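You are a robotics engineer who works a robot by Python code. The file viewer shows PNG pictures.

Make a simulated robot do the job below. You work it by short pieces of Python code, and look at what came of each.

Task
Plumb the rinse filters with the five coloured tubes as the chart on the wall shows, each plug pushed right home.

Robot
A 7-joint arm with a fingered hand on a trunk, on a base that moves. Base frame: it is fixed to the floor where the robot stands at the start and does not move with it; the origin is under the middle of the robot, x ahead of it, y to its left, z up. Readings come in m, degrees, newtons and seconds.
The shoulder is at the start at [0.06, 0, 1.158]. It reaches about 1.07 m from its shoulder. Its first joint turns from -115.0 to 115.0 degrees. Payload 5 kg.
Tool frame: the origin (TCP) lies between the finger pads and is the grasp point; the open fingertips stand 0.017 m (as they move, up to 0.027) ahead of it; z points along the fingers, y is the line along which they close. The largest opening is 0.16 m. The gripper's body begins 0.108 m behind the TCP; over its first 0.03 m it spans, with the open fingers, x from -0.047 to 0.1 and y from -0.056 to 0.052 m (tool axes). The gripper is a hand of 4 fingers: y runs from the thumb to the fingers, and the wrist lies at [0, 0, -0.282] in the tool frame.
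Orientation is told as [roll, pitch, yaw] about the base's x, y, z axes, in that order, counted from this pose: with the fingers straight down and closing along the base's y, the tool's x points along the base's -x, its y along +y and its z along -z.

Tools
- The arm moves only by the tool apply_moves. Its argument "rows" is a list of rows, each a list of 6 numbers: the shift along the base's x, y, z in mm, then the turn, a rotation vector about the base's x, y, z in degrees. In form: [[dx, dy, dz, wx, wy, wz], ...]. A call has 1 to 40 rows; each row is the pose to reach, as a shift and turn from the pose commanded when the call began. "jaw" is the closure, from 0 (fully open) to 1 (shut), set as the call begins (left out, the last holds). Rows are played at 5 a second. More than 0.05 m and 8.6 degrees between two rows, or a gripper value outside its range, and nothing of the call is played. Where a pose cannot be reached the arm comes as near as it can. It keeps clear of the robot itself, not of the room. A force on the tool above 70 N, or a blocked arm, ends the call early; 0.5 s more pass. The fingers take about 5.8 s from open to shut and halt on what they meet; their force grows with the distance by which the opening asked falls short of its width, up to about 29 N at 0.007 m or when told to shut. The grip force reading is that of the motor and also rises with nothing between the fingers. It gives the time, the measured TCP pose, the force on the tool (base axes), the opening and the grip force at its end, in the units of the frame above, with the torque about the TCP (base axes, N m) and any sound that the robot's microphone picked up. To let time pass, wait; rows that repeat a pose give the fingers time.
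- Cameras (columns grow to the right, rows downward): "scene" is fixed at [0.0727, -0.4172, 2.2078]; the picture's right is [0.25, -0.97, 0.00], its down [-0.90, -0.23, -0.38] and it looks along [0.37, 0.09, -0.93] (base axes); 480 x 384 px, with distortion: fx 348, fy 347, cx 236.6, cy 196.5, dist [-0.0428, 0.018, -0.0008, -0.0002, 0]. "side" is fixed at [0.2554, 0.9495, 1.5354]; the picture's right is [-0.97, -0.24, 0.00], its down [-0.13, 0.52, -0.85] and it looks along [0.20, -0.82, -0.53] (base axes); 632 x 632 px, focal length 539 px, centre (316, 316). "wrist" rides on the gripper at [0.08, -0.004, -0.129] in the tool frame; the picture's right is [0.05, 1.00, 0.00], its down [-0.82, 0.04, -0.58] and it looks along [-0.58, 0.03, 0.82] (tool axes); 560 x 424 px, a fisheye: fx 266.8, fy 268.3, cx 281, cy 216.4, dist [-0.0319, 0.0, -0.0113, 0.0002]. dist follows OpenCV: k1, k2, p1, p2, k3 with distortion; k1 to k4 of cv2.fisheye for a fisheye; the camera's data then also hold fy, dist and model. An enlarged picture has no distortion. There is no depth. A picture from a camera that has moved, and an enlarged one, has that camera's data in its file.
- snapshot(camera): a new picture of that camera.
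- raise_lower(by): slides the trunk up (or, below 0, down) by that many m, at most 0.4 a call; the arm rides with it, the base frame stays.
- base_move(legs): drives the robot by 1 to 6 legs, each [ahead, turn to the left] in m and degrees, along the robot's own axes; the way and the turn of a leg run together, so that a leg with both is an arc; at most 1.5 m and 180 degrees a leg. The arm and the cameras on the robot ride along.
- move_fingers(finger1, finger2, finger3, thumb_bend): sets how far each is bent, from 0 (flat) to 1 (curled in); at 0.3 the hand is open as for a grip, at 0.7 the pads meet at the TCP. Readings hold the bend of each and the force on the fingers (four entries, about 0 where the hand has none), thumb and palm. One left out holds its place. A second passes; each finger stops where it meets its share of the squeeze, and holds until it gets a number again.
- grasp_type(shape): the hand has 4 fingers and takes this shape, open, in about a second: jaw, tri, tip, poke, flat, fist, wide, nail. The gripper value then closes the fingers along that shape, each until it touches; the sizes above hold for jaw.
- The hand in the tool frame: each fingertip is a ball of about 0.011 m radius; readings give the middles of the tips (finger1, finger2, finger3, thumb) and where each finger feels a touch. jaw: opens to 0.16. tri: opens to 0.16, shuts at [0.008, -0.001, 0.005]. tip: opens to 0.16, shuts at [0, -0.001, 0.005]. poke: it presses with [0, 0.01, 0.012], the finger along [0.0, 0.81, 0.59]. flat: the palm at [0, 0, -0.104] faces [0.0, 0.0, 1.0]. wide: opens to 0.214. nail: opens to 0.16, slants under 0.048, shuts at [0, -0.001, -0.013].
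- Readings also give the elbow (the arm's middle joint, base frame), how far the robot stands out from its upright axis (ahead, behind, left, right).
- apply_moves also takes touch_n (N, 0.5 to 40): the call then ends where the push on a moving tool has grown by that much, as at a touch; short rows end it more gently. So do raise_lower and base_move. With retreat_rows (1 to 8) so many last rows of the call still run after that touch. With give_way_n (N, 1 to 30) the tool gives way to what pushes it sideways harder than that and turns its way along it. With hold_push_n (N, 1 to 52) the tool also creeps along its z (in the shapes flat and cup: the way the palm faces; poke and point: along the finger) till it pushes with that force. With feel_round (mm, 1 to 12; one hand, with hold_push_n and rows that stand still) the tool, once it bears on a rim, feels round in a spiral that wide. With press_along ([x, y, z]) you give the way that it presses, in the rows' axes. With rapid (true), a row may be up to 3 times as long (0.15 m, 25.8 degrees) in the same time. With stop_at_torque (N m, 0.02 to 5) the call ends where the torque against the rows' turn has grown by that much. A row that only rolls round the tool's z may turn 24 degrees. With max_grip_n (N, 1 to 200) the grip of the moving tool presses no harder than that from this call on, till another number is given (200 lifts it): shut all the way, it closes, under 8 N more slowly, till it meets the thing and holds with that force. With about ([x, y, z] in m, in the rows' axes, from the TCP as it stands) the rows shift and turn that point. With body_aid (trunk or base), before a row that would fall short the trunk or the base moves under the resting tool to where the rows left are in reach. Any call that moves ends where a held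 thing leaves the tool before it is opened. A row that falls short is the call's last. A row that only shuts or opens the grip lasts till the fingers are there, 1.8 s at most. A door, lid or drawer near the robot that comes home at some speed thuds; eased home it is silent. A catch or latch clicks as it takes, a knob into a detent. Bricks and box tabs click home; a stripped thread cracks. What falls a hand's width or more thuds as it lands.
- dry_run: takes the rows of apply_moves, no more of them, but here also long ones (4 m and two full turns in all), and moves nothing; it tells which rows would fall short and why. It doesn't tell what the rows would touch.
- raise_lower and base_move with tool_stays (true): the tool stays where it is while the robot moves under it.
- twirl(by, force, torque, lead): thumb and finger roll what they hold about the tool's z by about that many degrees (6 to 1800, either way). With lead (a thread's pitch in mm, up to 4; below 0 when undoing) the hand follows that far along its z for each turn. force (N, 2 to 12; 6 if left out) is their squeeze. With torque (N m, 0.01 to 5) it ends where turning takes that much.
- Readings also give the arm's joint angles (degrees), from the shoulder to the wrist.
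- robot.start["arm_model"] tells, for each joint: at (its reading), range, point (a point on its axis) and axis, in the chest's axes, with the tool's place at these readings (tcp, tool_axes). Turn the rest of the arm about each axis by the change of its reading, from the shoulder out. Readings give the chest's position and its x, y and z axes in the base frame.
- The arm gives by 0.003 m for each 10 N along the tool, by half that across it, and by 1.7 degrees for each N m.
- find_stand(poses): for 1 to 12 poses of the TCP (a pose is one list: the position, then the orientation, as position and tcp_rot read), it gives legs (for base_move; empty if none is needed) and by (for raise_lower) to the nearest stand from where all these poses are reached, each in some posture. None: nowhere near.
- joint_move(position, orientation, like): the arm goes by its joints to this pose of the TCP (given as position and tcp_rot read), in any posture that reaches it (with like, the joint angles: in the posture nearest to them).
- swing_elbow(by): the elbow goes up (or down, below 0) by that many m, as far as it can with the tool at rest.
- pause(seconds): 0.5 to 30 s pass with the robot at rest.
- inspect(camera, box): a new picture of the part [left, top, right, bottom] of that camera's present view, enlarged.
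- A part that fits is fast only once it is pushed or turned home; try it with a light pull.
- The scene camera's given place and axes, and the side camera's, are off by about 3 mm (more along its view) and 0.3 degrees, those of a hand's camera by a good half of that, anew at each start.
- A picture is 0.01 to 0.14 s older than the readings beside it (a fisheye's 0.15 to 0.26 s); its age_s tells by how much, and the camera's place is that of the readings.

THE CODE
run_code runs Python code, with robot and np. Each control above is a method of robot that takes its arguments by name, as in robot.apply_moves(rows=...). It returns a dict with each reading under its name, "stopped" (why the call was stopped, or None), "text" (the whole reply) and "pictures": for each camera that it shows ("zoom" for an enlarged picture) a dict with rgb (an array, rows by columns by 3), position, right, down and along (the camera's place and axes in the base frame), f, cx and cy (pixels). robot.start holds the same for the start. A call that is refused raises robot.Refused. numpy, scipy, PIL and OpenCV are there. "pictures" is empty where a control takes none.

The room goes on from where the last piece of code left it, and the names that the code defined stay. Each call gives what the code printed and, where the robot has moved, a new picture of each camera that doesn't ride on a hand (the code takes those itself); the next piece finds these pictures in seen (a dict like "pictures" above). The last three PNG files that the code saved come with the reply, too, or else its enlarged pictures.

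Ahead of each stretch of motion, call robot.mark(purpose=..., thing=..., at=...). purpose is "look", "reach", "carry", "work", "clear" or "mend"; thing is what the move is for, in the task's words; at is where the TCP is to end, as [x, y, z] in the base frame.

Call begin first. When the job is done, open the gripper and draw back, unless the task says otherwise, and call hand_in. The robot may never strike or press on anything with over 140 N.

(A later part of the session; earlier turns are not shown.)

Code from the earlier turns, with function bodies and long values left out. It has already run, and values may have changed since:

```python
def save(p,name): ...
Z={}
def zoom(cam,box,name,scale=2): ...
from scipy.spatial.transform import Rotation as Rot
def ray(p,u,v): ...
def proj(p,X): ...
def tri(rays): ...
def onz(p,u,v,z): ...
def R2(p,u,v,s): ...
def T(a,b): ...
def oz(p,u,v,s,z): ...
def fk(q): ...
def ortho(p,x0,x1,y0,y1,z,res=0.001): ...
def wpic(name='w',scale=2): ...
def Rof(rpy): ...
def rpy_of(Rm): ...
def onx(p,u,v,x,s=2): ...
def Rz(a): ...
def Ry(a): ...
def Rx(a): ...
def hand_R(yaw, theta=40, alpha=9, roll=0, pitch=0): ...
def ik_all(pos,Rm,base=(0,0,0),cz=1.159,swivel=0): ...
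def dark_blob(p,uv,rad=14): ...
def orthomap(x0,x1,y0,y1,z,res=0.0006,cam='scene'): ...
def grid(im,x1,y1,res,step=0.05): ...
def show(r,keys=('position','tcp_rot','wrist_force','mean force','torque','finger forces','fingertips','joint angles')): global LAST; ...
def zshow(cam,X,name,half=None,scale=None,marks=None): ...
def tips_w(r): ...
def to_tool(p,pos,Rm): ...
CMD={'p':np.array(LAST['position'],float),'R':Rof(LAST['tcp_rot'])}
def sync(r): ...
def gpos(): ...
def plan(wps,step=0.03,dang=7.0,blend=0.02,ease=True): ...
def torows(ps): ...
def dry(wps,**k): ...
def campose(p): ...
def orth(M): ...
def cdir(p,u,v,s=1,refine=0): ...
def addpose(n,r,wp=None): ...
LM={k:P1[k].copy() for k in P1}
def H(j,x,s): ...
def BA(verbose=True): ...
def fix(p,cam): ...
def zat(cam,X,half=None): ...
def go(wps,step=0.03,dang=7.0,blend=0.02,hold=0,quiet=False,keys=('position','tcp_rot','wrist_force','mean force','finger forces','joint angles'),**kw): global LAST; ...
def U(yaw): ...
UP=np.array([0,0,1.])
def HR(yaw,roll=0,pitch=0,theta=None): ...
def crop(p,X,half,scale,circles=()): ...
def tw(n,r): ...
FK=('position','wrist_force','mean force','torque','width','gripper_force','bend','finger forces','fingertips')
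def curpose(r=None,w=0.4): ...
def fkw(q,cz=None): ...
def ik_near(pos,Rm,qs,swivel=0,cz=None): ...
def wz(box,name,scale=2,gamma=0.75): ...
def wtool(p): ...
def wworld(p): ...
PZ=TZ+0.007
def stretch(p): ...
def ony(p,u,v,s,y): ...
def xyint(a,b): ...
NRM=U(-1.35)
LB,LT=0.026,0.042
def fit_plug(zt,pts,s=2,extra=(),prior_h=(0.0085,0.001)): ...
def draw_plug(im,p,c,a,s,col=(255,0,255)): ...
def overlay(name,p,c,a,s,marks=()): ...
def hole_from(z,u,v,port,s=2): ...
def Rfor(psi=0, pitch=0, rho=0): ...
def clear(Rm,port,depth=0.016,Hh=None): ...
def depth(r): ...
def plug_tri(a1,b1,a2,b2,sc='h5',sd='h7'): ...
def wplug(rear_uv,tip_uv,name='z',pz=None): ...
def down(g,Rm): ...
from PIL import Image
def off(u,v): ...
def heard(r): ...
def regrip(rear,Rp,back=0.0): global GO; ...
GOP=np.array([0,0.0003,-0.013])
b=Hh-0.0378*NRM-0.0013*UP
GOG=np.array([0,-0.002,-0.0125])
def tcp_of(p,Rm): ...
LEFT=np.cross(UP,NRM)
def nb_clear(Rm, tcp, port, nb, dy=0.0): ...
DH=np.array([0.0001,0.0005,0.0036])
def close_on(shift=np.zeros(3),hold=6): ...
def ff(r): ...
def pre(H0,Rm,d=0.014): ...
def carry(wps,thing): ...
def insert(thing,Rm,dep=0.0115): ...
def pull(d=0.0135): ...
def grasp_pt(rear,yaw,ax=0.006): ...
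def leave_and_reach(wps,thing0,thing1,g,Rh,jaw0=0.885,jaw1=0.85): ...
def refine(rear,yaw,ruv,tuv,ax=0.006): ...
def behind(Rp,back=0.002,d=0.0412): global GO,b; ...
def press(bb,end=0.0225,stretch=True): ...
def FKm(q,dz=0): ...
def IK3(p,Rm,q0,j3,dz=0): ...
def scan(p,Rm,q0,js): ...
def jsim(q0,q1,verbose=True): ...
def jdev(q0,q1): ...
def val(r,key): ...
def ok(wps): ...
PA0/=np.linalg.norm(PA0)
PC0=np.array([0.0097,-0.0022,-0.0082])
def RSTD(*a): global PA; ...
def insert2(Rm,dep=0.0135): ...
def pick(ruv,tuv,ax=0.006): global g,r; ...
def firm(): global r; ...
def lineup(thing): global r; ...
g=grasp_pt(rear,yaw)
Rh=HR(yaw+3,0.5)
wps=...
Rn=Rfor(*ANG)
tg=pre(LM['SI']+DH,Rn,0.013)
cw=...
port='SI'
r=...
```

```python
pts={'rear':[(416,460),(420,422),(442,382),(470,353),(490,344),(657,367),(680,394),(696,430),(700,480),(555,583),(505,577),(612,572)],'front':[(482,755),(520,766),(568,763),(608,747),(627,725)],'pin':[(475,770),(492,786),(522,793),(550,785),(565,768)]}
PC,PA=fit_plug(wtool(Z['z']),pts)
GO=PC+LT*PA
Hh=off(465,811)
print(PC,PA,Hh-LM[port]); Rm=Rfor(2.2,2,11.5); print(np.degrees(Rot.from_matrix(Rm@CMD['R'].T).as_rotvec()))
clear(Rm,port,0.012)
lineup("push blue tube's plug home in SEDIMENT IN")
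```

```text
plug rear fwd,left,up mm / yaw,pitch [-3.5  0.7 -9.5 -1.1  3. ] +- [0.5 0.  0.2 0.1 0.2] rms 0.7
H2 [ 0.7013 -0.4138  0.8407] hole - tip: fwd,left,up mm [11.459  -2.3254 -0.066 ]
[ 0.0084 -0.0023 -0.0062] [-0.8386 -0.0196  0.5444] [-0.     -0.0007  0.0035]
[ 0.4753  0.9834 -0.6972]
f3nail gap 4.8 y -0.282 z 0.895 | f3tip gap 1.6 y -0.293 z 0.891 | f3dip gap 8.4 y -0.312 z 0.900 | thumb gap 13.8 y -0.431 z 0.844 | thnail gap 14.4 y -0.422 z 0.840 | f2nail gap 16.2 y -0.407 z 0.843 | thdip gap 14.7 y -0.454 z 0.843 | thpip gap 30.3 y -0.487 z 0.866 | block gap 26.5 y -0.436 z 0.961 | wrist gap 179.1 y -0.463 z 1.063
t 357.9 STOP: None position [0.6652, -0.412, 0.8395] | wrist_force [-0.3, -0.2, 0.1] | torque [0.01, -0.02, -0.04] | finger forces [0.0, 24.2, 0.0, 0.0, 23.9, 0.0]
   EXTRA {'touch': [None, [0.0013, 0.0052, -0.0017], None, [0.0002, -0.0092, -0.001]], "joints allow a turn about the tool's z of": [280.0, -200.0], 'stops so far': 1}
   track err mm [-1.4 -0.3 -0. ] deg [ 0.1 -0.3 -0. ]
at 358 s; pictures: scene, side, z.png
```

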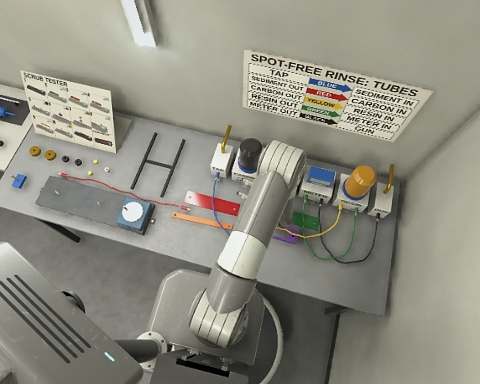

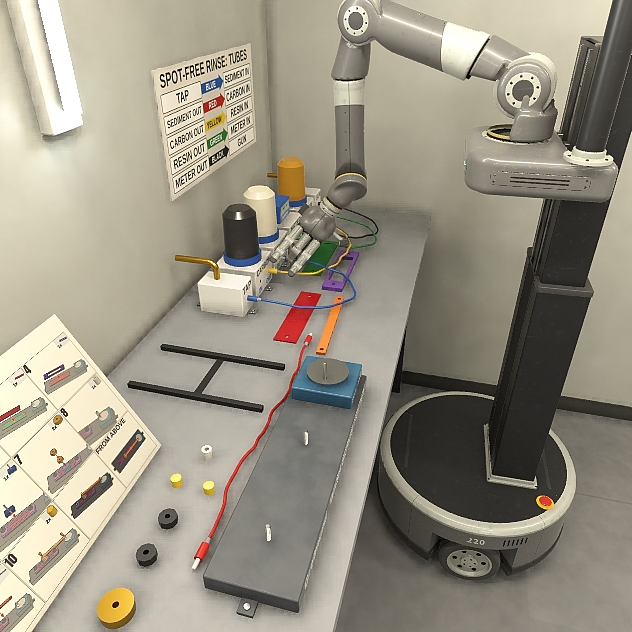

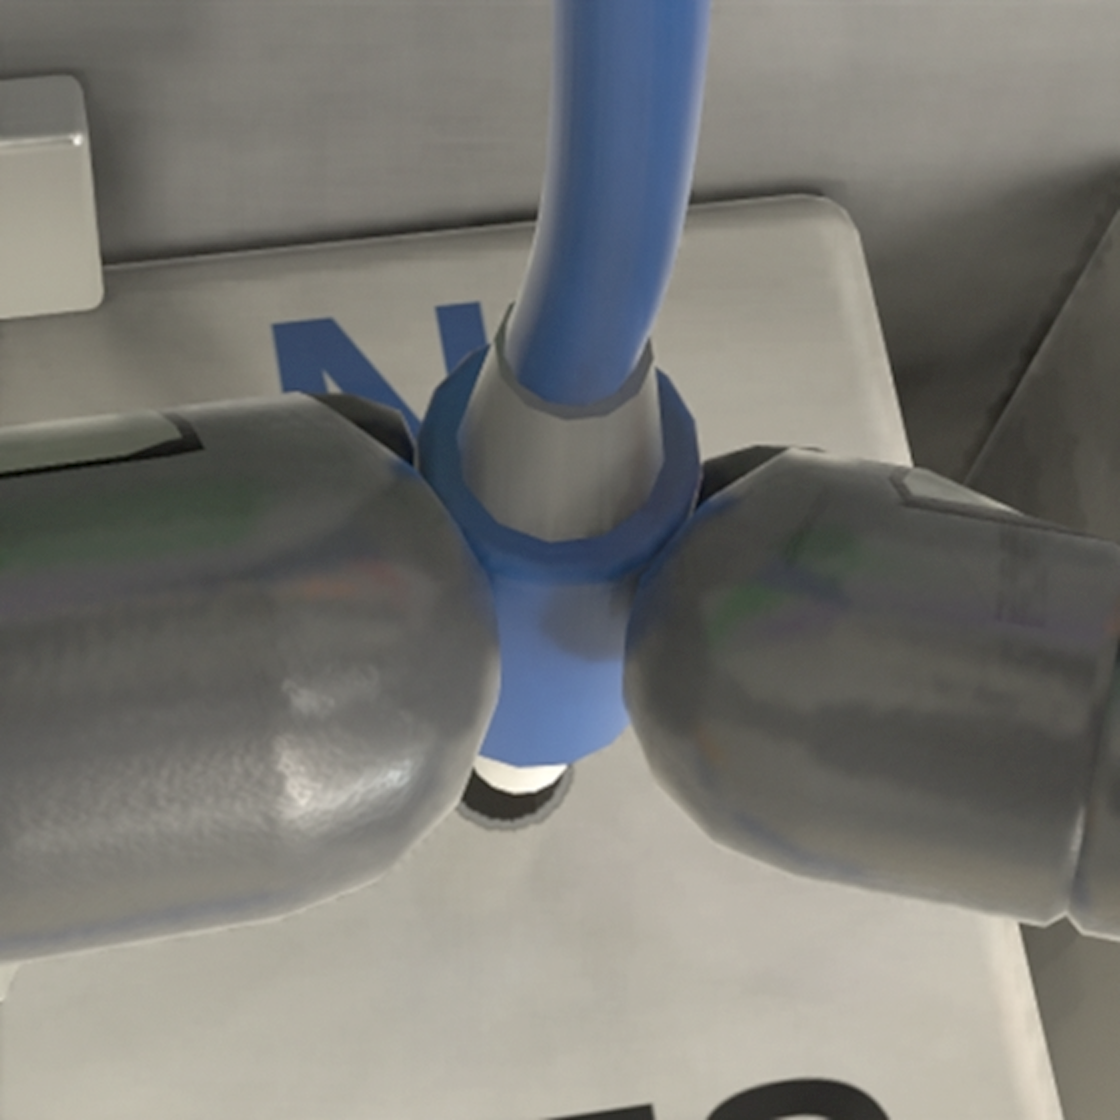

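```python
Hh=off(504,763)
r=insert2(Rm,0.0145)
if depth(r)>7.5:
    r=behind(Rm,back=0.0025 if not r['stopped'] else 0.0006)
wz([230,165,330,241],'z')
```

```text
H2 [ 0.7012 -0.4145  0.84  ] hole - tip: fwd,left,up mm [ 3.5698 -0.5021 -0.6584]
t 360.3 STOP: None position [0.6812, -0.4102, 0.8385] | wrist_force [-5.6, 1.8, 1.6] | torque [-0.01, 0.01, 0.01] | finger forces [0.0, 26.4, 0.0, 0.1, 24.0, 0.0]
   EXTRA {'touch': [None, [0.0019, 0.0049, -0.0023], None, [0.0013, -0.0091, -0.0012]], "joints allow a turn about the tool's z of": [290.0, -200.0], 'stops so far': 1}
   track err mm [-2.9  2.5 -0.3] deg [ 0.2 -0.2  0. ]
depth 11.5
t 363.3 STOP: None position [0.6672, -0.41, 0.8276] | wrist_force [0.8, 1.7, 0.7] | torque [0.0, 0.01, 0.0] | finger forces [0.1, 0.0, 0.0, 0.0, 0.0, 0.0] | bend [0.0, 0.71, 0.01, 0.56]
   EXTRA {"joints allow a turn about the tool's z of": [280.0, -200.0], 'stops so far': 1}
   track err mm [-0.3  2.  -0.2] deg [ 0.1 -0.1  0.1]
at 363 s; pictures: scene, side, z.png
```

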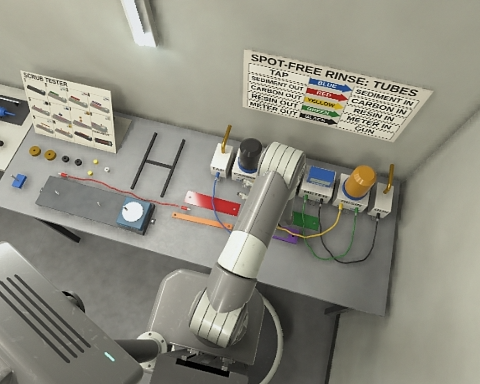

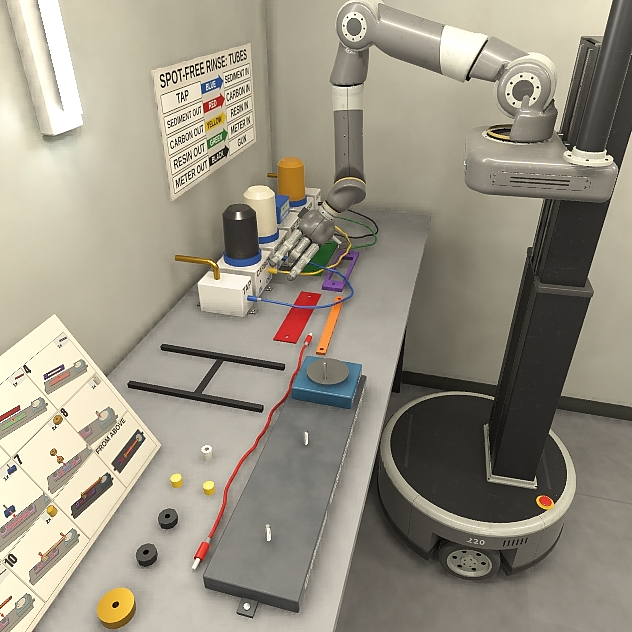

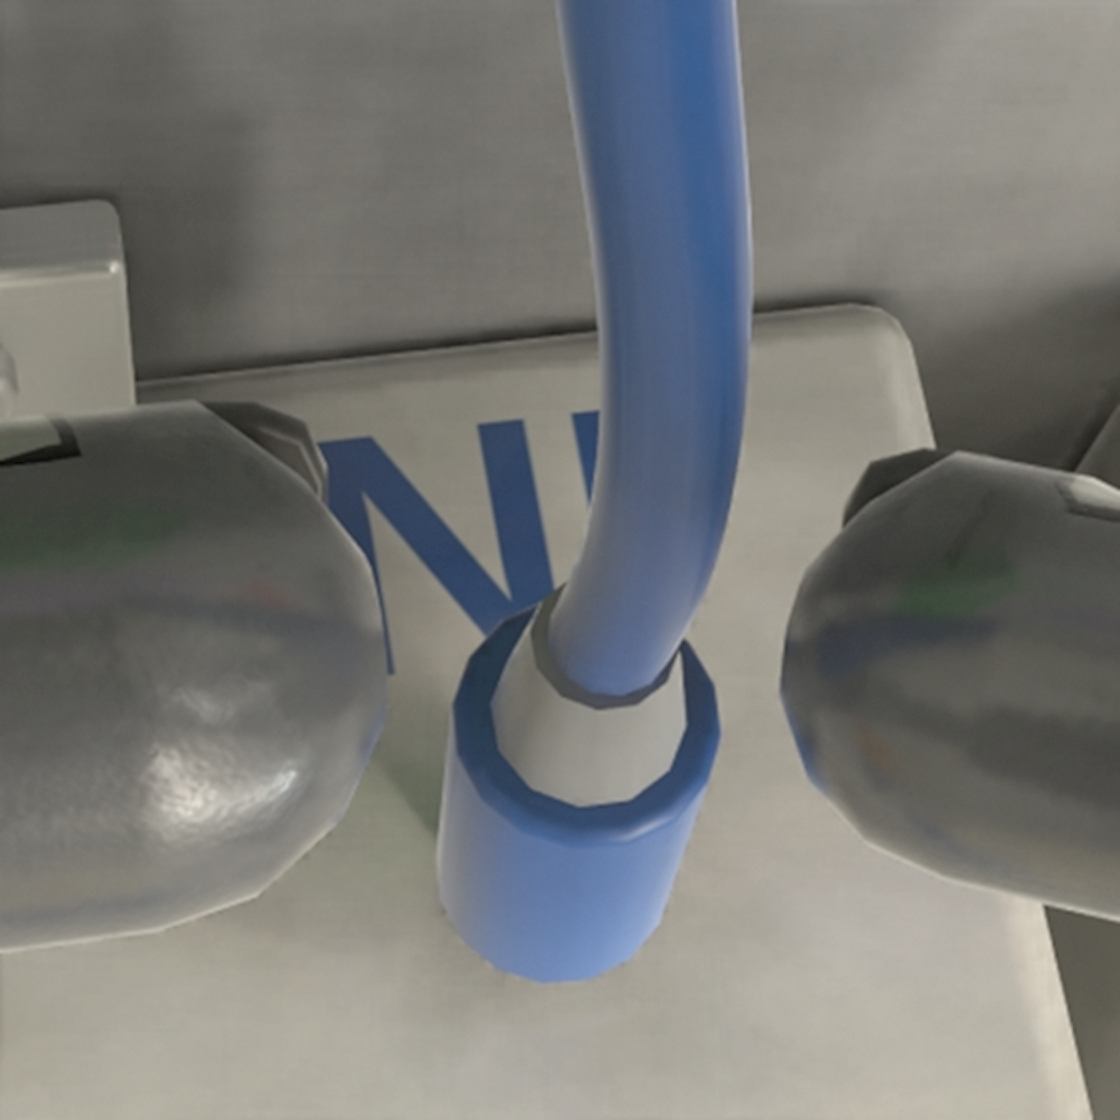

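```python
r=press(b+0.0003*UP+0.0007*LEFT,end=0.022)
if heard(r): r=pull(0.014)
im=orthomap(0.30,0.78,-0.33,0.27,0.802)
im2=grid(im,0.78,0.27,0.0006)
(Image.fromarray(im2) if not hasattr(im2,'save') else im2).save('m.png')
im=orthomap(0.30,0.78,0.05,0.65,0.802)
im2=grid(im,0.78,0.65,0.0006)
(Image.fromarray(im2) if not hasattr(im2,'save') else im2).save('m2.png')
X=np.array([0.53,-0.02,PZ]); zshow('side',X,'h7',half=45)
```

```text
t 364.8 STOP: None position [0.6674, -0.4099, 0.8279] | wrist_force [0.8, -0.4, -0.1] | torque [0.0, 0.0, -0.01] | finger forces [0.1, 3.9, 0.1, 0.0, 3.6, 0.0] | bend [0.17, 0.74, 0.17, 0.86] | fingertips [[0.0304, 0.1078, -0.0025], [-0.0003, 0.0113, -0.0116], [-0.0301, 0.1055, -0.0013], [-0.0002, -0.0159, -0.014]]
   EXTRA {'touch': [None, [-0.0019, 0.0035, -0.012], None, [-0.0009, -0.0055, -0.0127]], "joints allow a turn about the tool's z of": [270.0, -200.0], 'stops so far': 1}
   track err mm [-0.3  1.4 -0.2] deg [ 0.1 -0.1  0.1]
t 365.7 STOP: None wrist_force [0.0, 0.3, 0.4] | bend [0.0, 0.74, 0.03, 0.86] | finger forces [0.1, 3.2, 0.0, 0.0, 2.7, 0.0] | fingertips [[0.0298, 0.1264, -0.0161], [-0.0003, 0.0113, -0.0116], [-0.0299, 0.1235, -0.0137], [-0.0002, -0.0159, -0.014]]
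   EXTRA {'touch': [None, [-0.0025, 0.0031, -0.0121], None, [-0.001, -0.0046, -0.0135]], 'stops so far': 1}
t 368.2 STOP: None position [0.6785, -0.4094, 0.8272] | wrist_force [-15.7, 3.0, -0.8] | torque [-0.06, -0.2, -0.05] | finger forces [0.0, 9.0, 0.0, 0.0, 6.1, 0.1] | bend [0.0, 0.74, 0.0, 0.87] | fingertips [[0.0298, 0.1264, -0.0161], [0.0001, 0.0116, -0.0125], [-0.0298, 0.1252, -0.0167], [0.0, -0.0148, -0.015]]
   EXTRA {'touch': [None, [-0.0027, 0.0054, -0.0104], None, [-0.0052, -0.0049, -0.0122]], "joints allow a turn about the tool's z of": [280.0, -200.0], 'heard': 'snap', 'stops so far': 1}
   track err mm [-8.2  2.3 -1.4] deg [ 0.1 -0.2 -0.2]
HEARD ['heard: snap']
t 369.5 STOP: None position [0.6749, -0.4098, 0.8289] | wrist_force [3.7, 2.5, -0.9] | torque [-0.05, 0.06, -0.02] | finger forces [0.0, 2.5, 0.0, 0.0, 1.5, 0.0]
   EXTRA {'touch': [None, [-0.0014, 0.0026, -0.012], None, [-0.0013, -0.0054, -0.013]], "joints allow a turn about the tool's z of": [280.0, -200.0], 'stops so far': 1}
   track err mm [2.2 1.6 0.3] deg [ 0.  -0.3 -0.1]
HEARD []
at 370 s; pictures: scene, side, m.png, m2.png, h7.png
```

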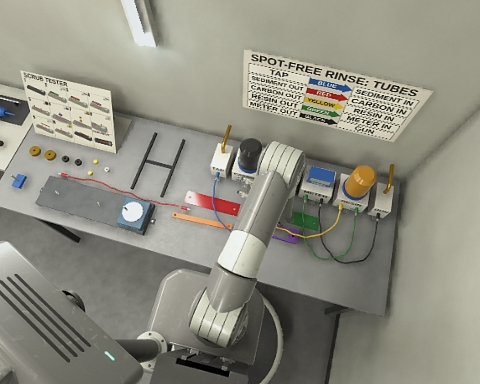

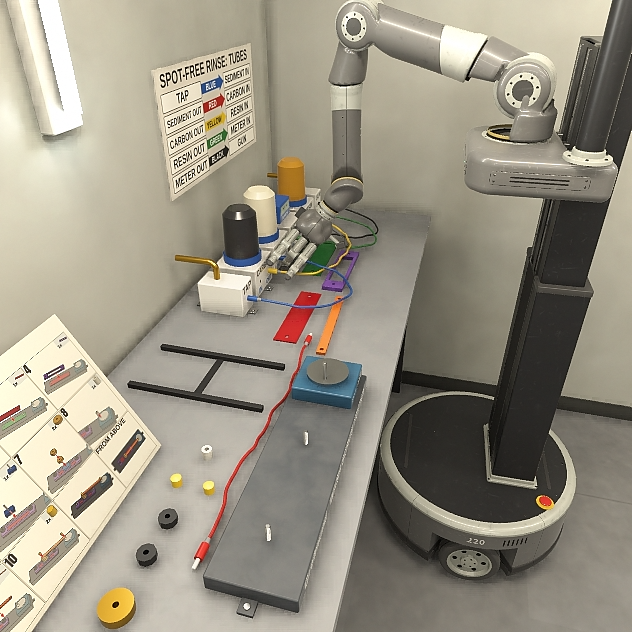

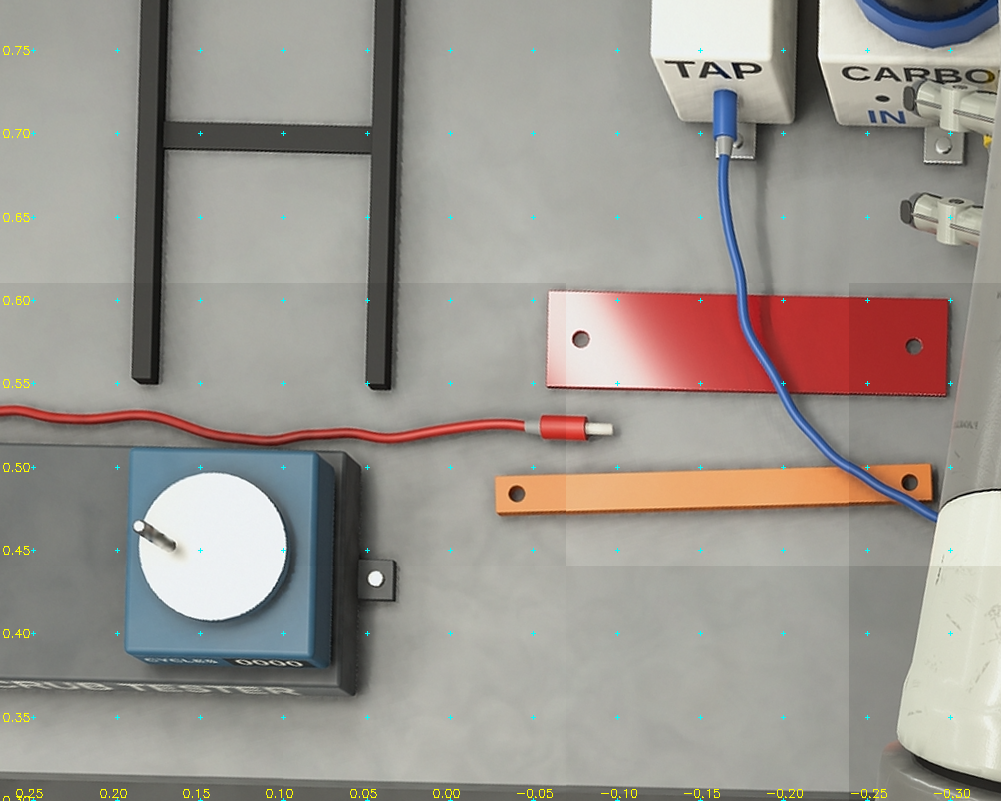

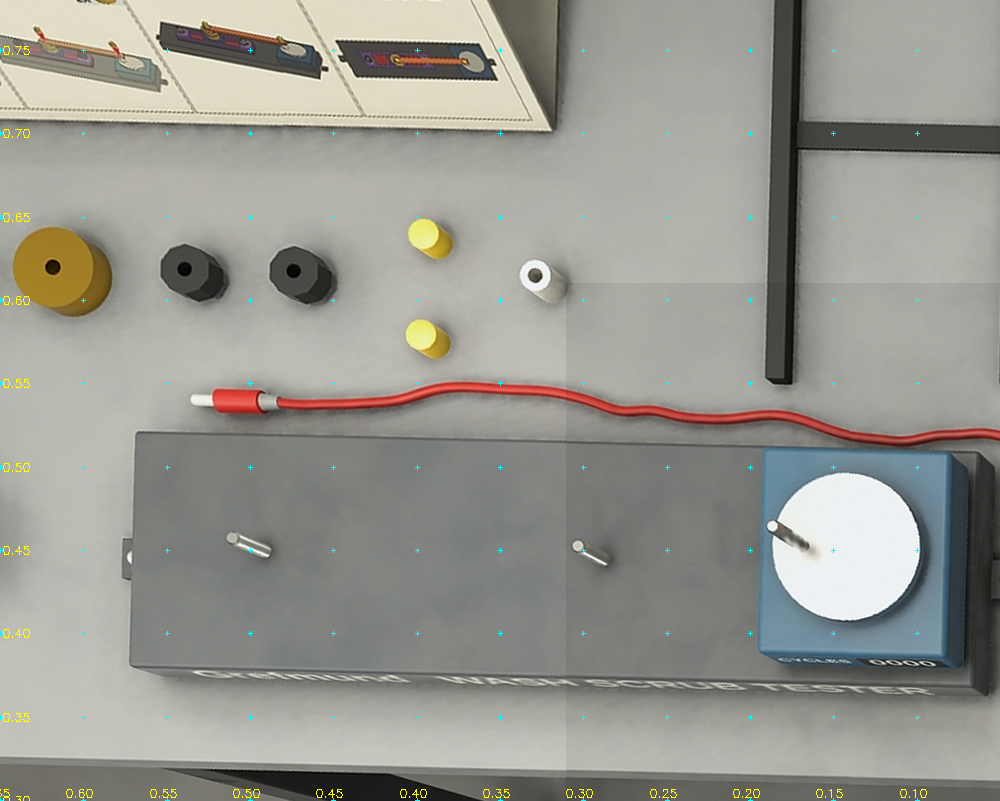

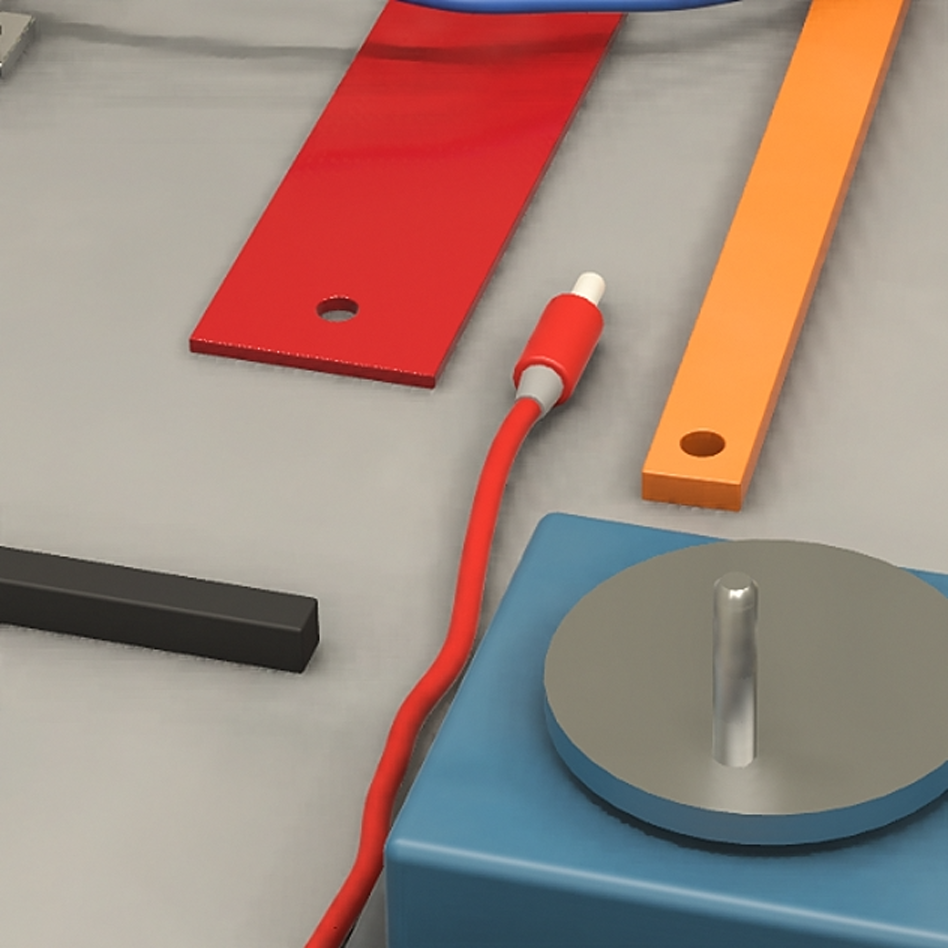

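```python
X=np.array([0.52,-0.06,PZ]); zshow('scene',X,'h5',half=25); zshow('side',X,'h7',half=30)
GO=GOG.copy()
rear,yaw=np.array([0.5217,-0.0561,0.806]),-90.0
g=grasp_pt(rear,yaw); hov=g+0.032*UP; Rh=HR(-96)
g0=gpos()
wps=[(g0+0.001*UP,None,0.0005),(g0+0.028*UP-0.006*NRM,None,0.014),(np.array([0.605,-0.36,0.925]),HR(-12,0,5),0.035),(np.array([0.55,-0.22,0.935]),HR(-55,0,8),0.04),(np.array([0.525,-0.10,0.90]),HR(-90,0,2),0.035),(hov+0.012*UP,Rh,0.025),(hov,Rh,0.012)]
g2=g+np.array([0.022,0.02,0]); R2_=HR(-112)
PC,PA=PC0.copy(),PA0.copy()
ANG=(2.3,2,9); Rn=Rfor(*ANG); tg=pre(LM['SO']+DH,Rn,0.013)
cw=[(g2+0.015*UP,R2_,0.008),(np.array([0.525,-0.11,0.885]),HR(-100,0,2),0.03),(np.array([0.512,-0.28,0.925]),HR(-90,0,4),0.035),(np.array([0.515,-0.45,0.925]),HR(-72,0,6),0.035),(np.array([0.56,-0.50,0.915]),HR(-35,0,6),0.03),(tg-0.03*NRM+0.028*UP-0.005*LEFT,Rn,0.03),(tg,Rn,0.014)]
print(ok(wps),ok(wps+[(g,Rh,0.01),(g2,R2_,0.01)]),ok(wps+[(g,Rh,0.01),(g2,R2_,0.01)]+cw))
for nm,gg,RR in [('start',g+0.006*UP,Rh),('end',g2,R2_)]:
    print(nm)
    for k,v in dict(cam=(0.088,-0.004,-0.137),thdip=(0,-0.041,-0.018),thpip=(0,-0.068,-0.053),f2=(0,0.014,-0.012),f1=(0.03,0.1255,-0.0155),f3=(-0.03,0.1255,-0.0155),body=(0.045,-0.05,-0.115)).items(): print('  ',k,np.round(gg+RR@(np.array(v)-GOG),4))
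H0=LM['SO']+DH
for nb in ['MI','SI']: print(nb,nb_clear(Rn,H0+0.012*NRM-Rn@(PC+LT*PA),'SO',nb,0.003), nb_clear(Rn,H0-0.031*NRM-0.0013*UP-Rn@GOP,'SO',nb,0.004))
```

```text
every row is in reach
every row is in reach
every row is in reach
True True True
start
   cam [0.5145 0.0826 0.8703]
   thdip [ 0.4795 -0.058   0.8225]
   thpip [ 0.45   -0.0366  0.8475]
   f2 [ 0.5346 -0.0628  0.8239]
   f1 [ 0.6477 -0.039   0.8216]
   f3 [ 0.6426 -0.0873  0.8569]
   body [0.4669 0.036  0.8728]
end
   cam [0.5766 0.0982 0.8643]
   thdip [ 0.5042 -0.0273  0.8165]
   thpip [0.4817 0.0013 0.8415]
   f2 [ 0.5558 -0.0471  0.8179]
   f1 [ 0.671  -0.0554  0.8156]
   f3 [ 0.6528 -0.1005  0.8509]
   body [0.5179 0.0665 0.8668]
MI {} {'thumb': (11.1, 8.2)}
SI {} {}
at 370 s; pictures: scene, side, h5.png, h7.png
```

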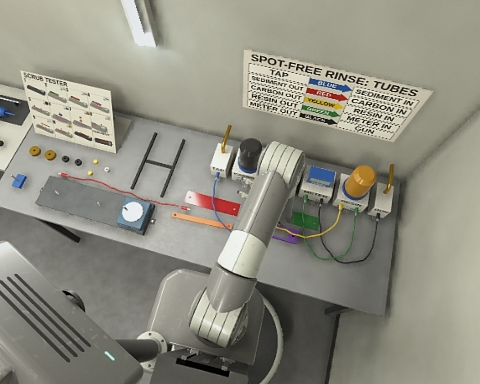

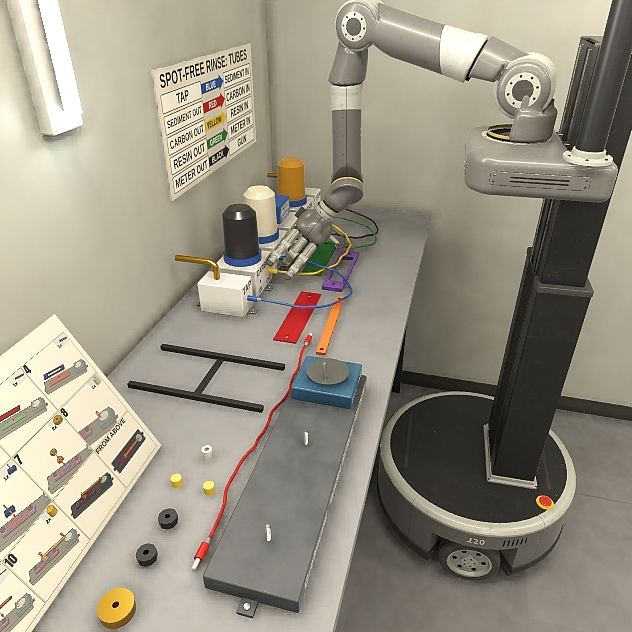

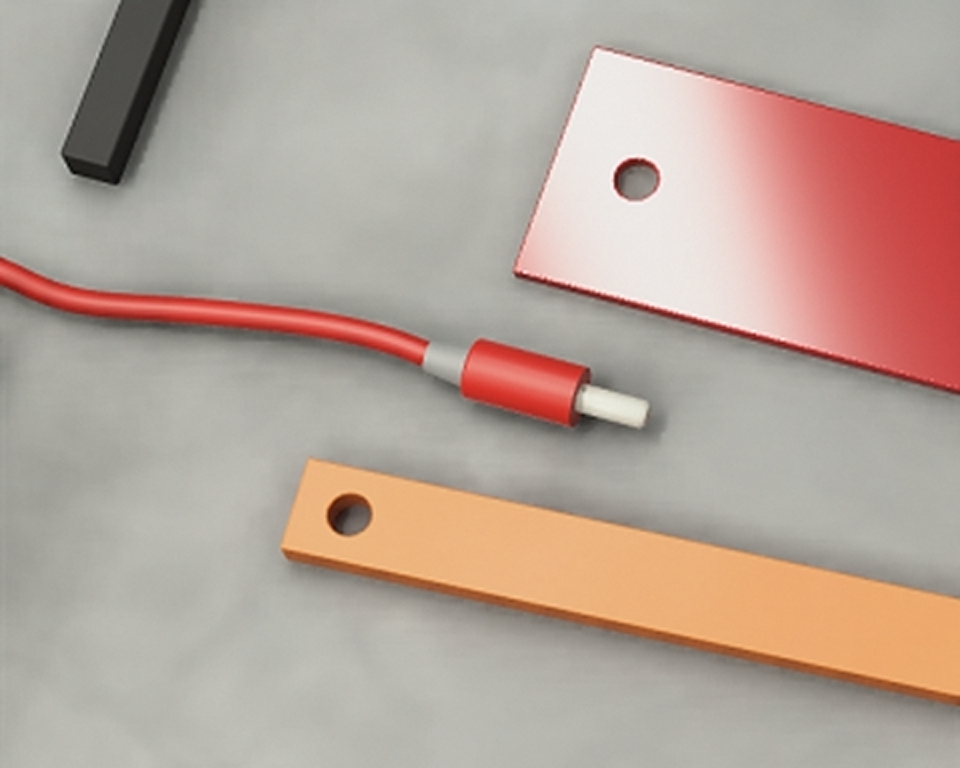

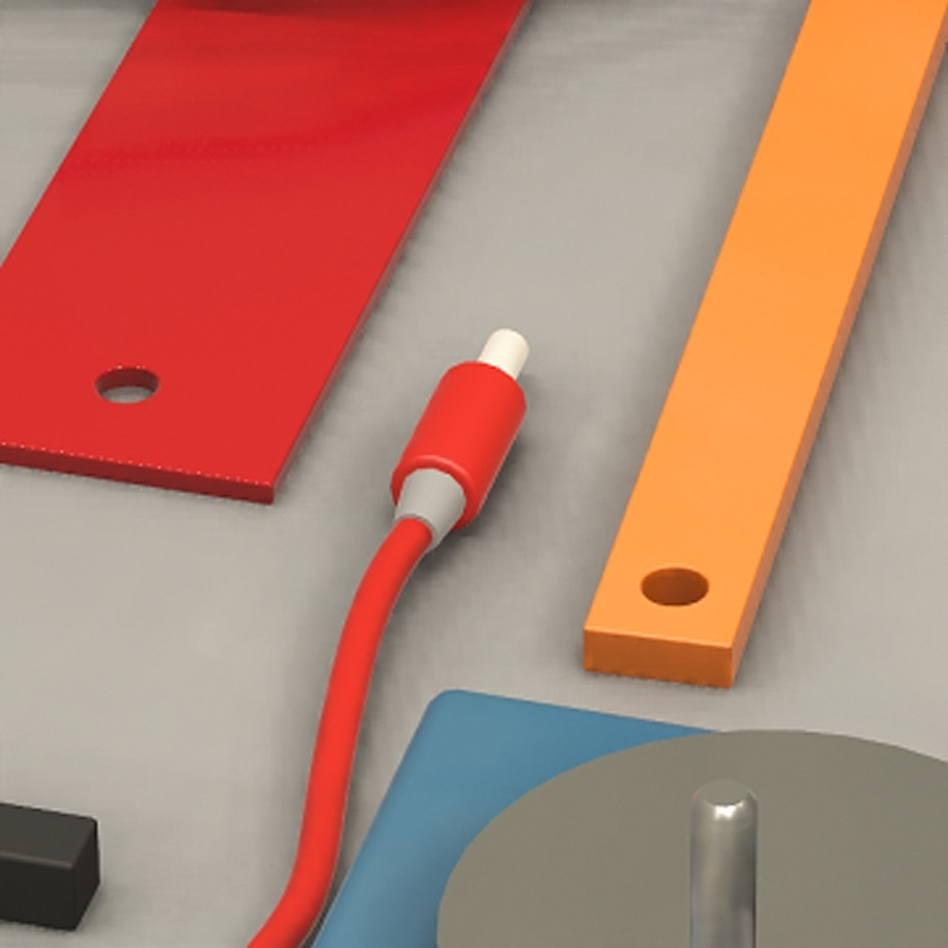

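```python
rear,yaw=plug_tri((648,415),(509,346),(426,353),(414,533))
g=grasp_pt(rear,yaw,0.008); hov=g+0.03*UP; Rh=HR(-96,-3.9,0,30)
print(np.degrees(np.arcsin(Rh[2,1])))
for k,v in dict(cam=(0.088,-0.004,-0.137),thdip=(0,-0.041,-0.018),thpip=(0,-0.068,-0.053),f2=(0,0.014,-0.012),f1=(0.03,0.1255,-0.0155),body=(0.045,-0.05,-0.115)).items(): print('  ',k,np.round(g+0.004*UP+Rh@(np.array(v)-GOG),4))
wps[-2]=(hov+0.012*UP,Rh,0.025); wps[-1]=(hov,Rh,0.012)
if ok(wps):
    r=leave_and_reach(wps,"blue tube in SEDIMENT IN","red tube's right plug",g,Rh,jaw0=0.865,jaw1=0.865)
    zshow('side',LM['SI'],'h6',half=22); zshow('side',g+0.02*UP,'h7',half=45)
```

```text
tip [ 0.522  -0.0982  0.8039] tail [ 0.5233 -0.0458  0.8049] len 0.0525 yaw -91.4 rear [ 0.5231 -0.056   0.8047] [0.0001 0.0003]
3.0320731245261223
   cam [0.5194 0.0746 0.8842]
   thdip [ 0.4808 -0.0598  0.8232]
   thpip [ 0.4529 -0.0413  0.852 ]
   f2 [ 0.5359 -0.0647  0.8209]
   f1 [ 0.6487 -0.0409  0.8149]
   body [0.4716 0.028  0.8842]
every row is in reach
t 371.4 STOP: None position [0.666, -0.4097, 0.8576] | wrist_force [-0.4, 0.5, -0.1] | torque [0.01, -0.02, 0.01] | finger forces [0.0, 0.1, 0.0, 0.0, 0.0, 0.2]
   EXTRA {"joints allow a turn about the tool's z of": [290.0, -200.0], 'stops so far': 1}
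   track err mm [-0.7  1.5  1. ] deg [ 0.1 -0.2 -0. ]
t 375.7 STOP: None position [0.5241, -0.0685, 0.836] | wrist_force [0.0, -0.2, 0.4] | torque [-0.01, -0.01, 0.02] | width 0.0226 | gripper_force 0.0 | bend [0.01, 0.7, 0.01, 0.55] | finger forces [0.0, 0.0, 0.1, 0.0, 0.0, 0.0] | fingertips [[0.0295, 0.1259, -0.0153], [-0.0002, 0.0212, -0.012], [-0.0297, 0.1246, -0.0153], [0.0006, -0.0235, -0.0137]] | joint angles [-31.6, 75.1, 20.6, 81.4, 148.0, -71.3, -74.7] | elbow [0.4274, -0.139, 1.4013]
   EXTRA {"joints allow a turn about the tool's z of": [260.0, -130.0], 'stops so far': 1}
   track err mm [1.9 1.7 0.2] deg [-0.2 -0.2 -0. ]
at 376 s; pictures: scene, side, z.png, h6.png, h7.png
```

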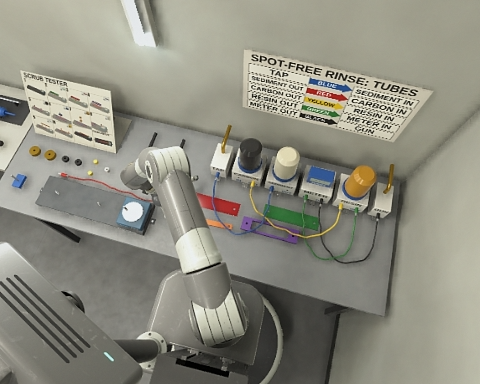

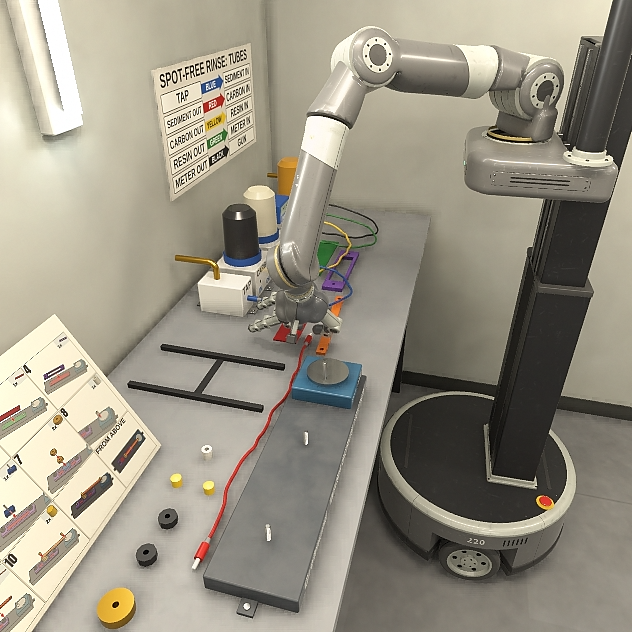

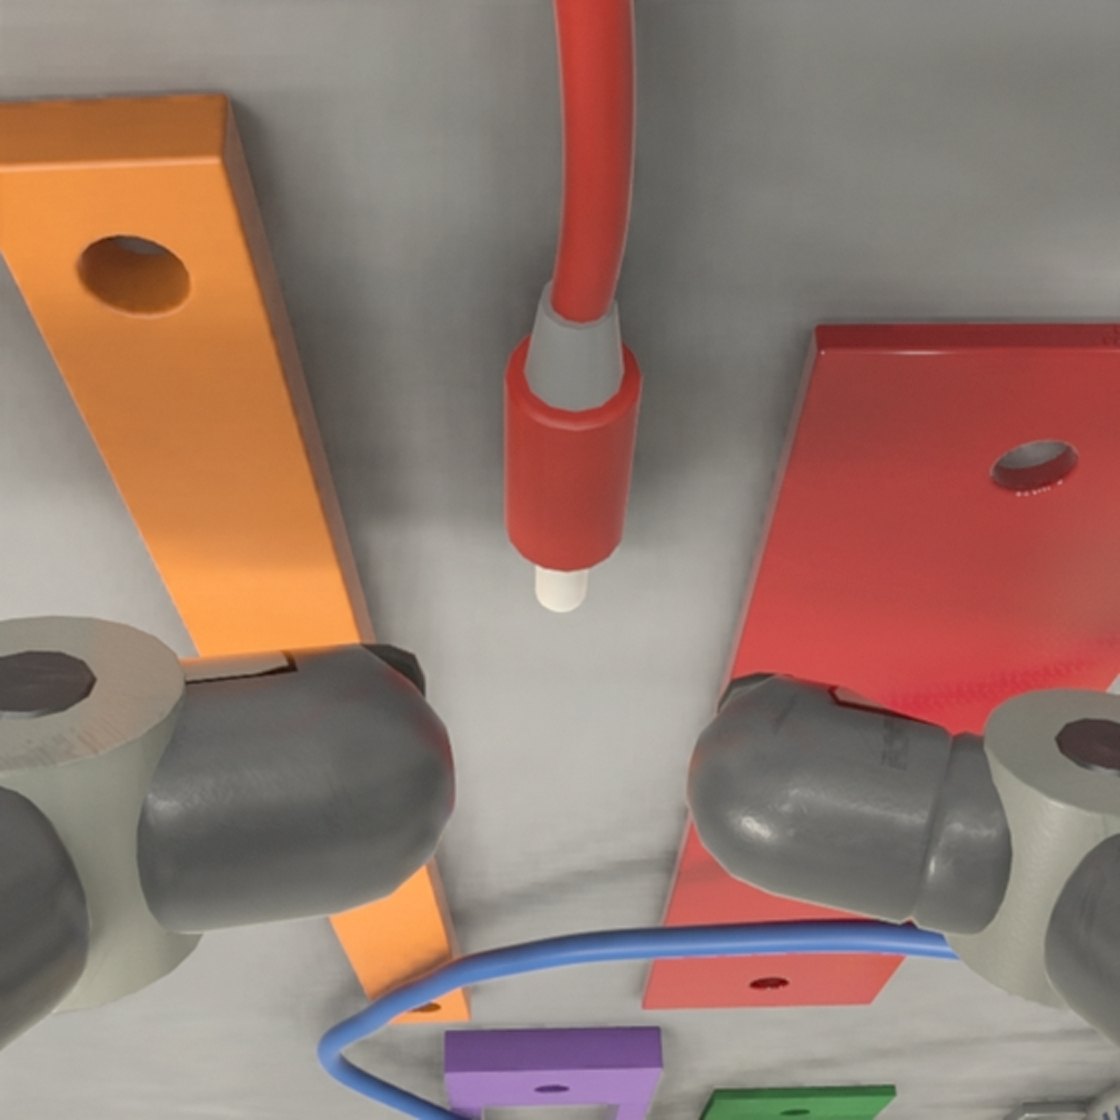

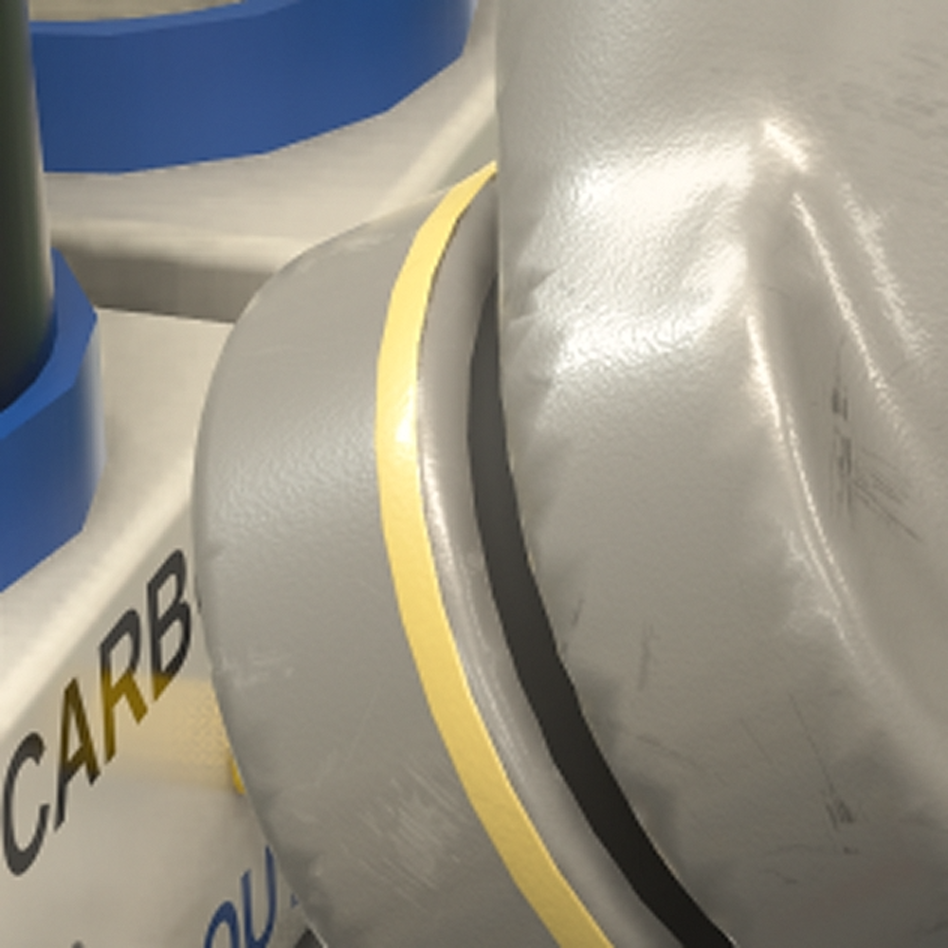

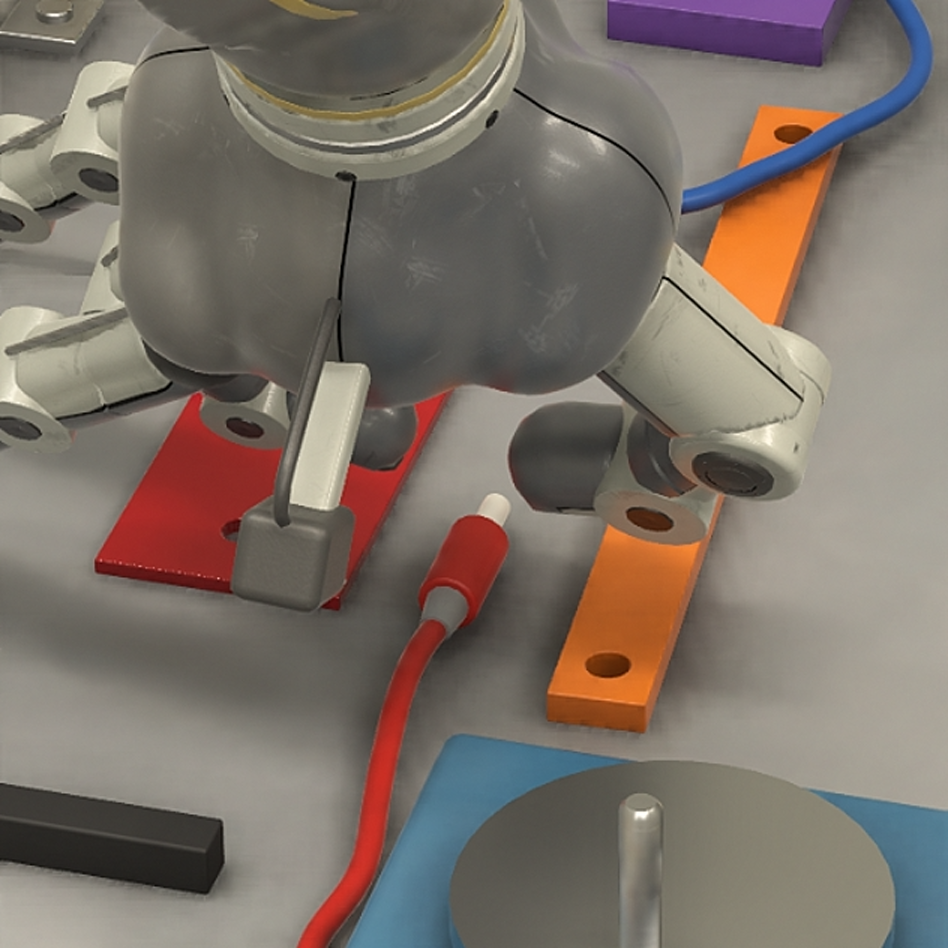

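```python
g,y2=refine(rear,yaw,(573,378),(561,590),0.008)
g=g+np.array([0.002,0,0]); print(g,gpos())
r=go([(g+0.010*UP,None,0.005),(g-0.002*UP,None,0.0015)],touch_n=2.0,keys=FK)
print(gpos())
wz([230,165,330,241],'z'); zshow('side',g+0.01*UP,'h7',half=35)
```

```text
wrist rear [ 0.5231 -0.055   0.806 ] yaw -91.4 len 0.039
wrist - tri: along, left mm -0.9746584269345264 -0.028680245885759313
[ 0.5219 -0.0634  0.8165] [ 0.5206 -0.0632  0.8466]
t 378.6 STOP: stopped in row 12: the force on the tool changed by as much as was asked; the commanded pose now lies on the row's line, as far along as the tool got position [0.5241, -0.0678, 0.8091] | wrist_force [-1.1, 0.6, 1.8] | torque [-0.01, 0.01, 0.0] | width 0.0226 | gripper_force 0.1 | bend [0.01, 0.7, 0.01, 0.55] | finger forces [0.1, 0.1, 0.0, 0.1, 1.2, 0.0] | fingertips [[0.0295, 0.1259, -0.0153], [-0.0002, 0.0212, -0.012], [-0.0297, 0.1246, -0.0153], [0.0004, -0.0233, -0.0139]]
   EXTRA {'touch': [None, None, None, [0.0059, -0.0278, -0.0035]], "joints allow a turn about the tool's z of": [260.0, -120.0], 'stops so far': 1, 'stopped in row 12': "the force on the tool changed by as much as was asked; the commanded pose now lies on the row's line, as far along as the tool got"}
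   track err mm [0. 0. 0.] deg [0. 0. 0.]
[ 0.5217 -0.0614  0.8198]
at 379 s; pictures: scene, side, z.png, h7.png
```

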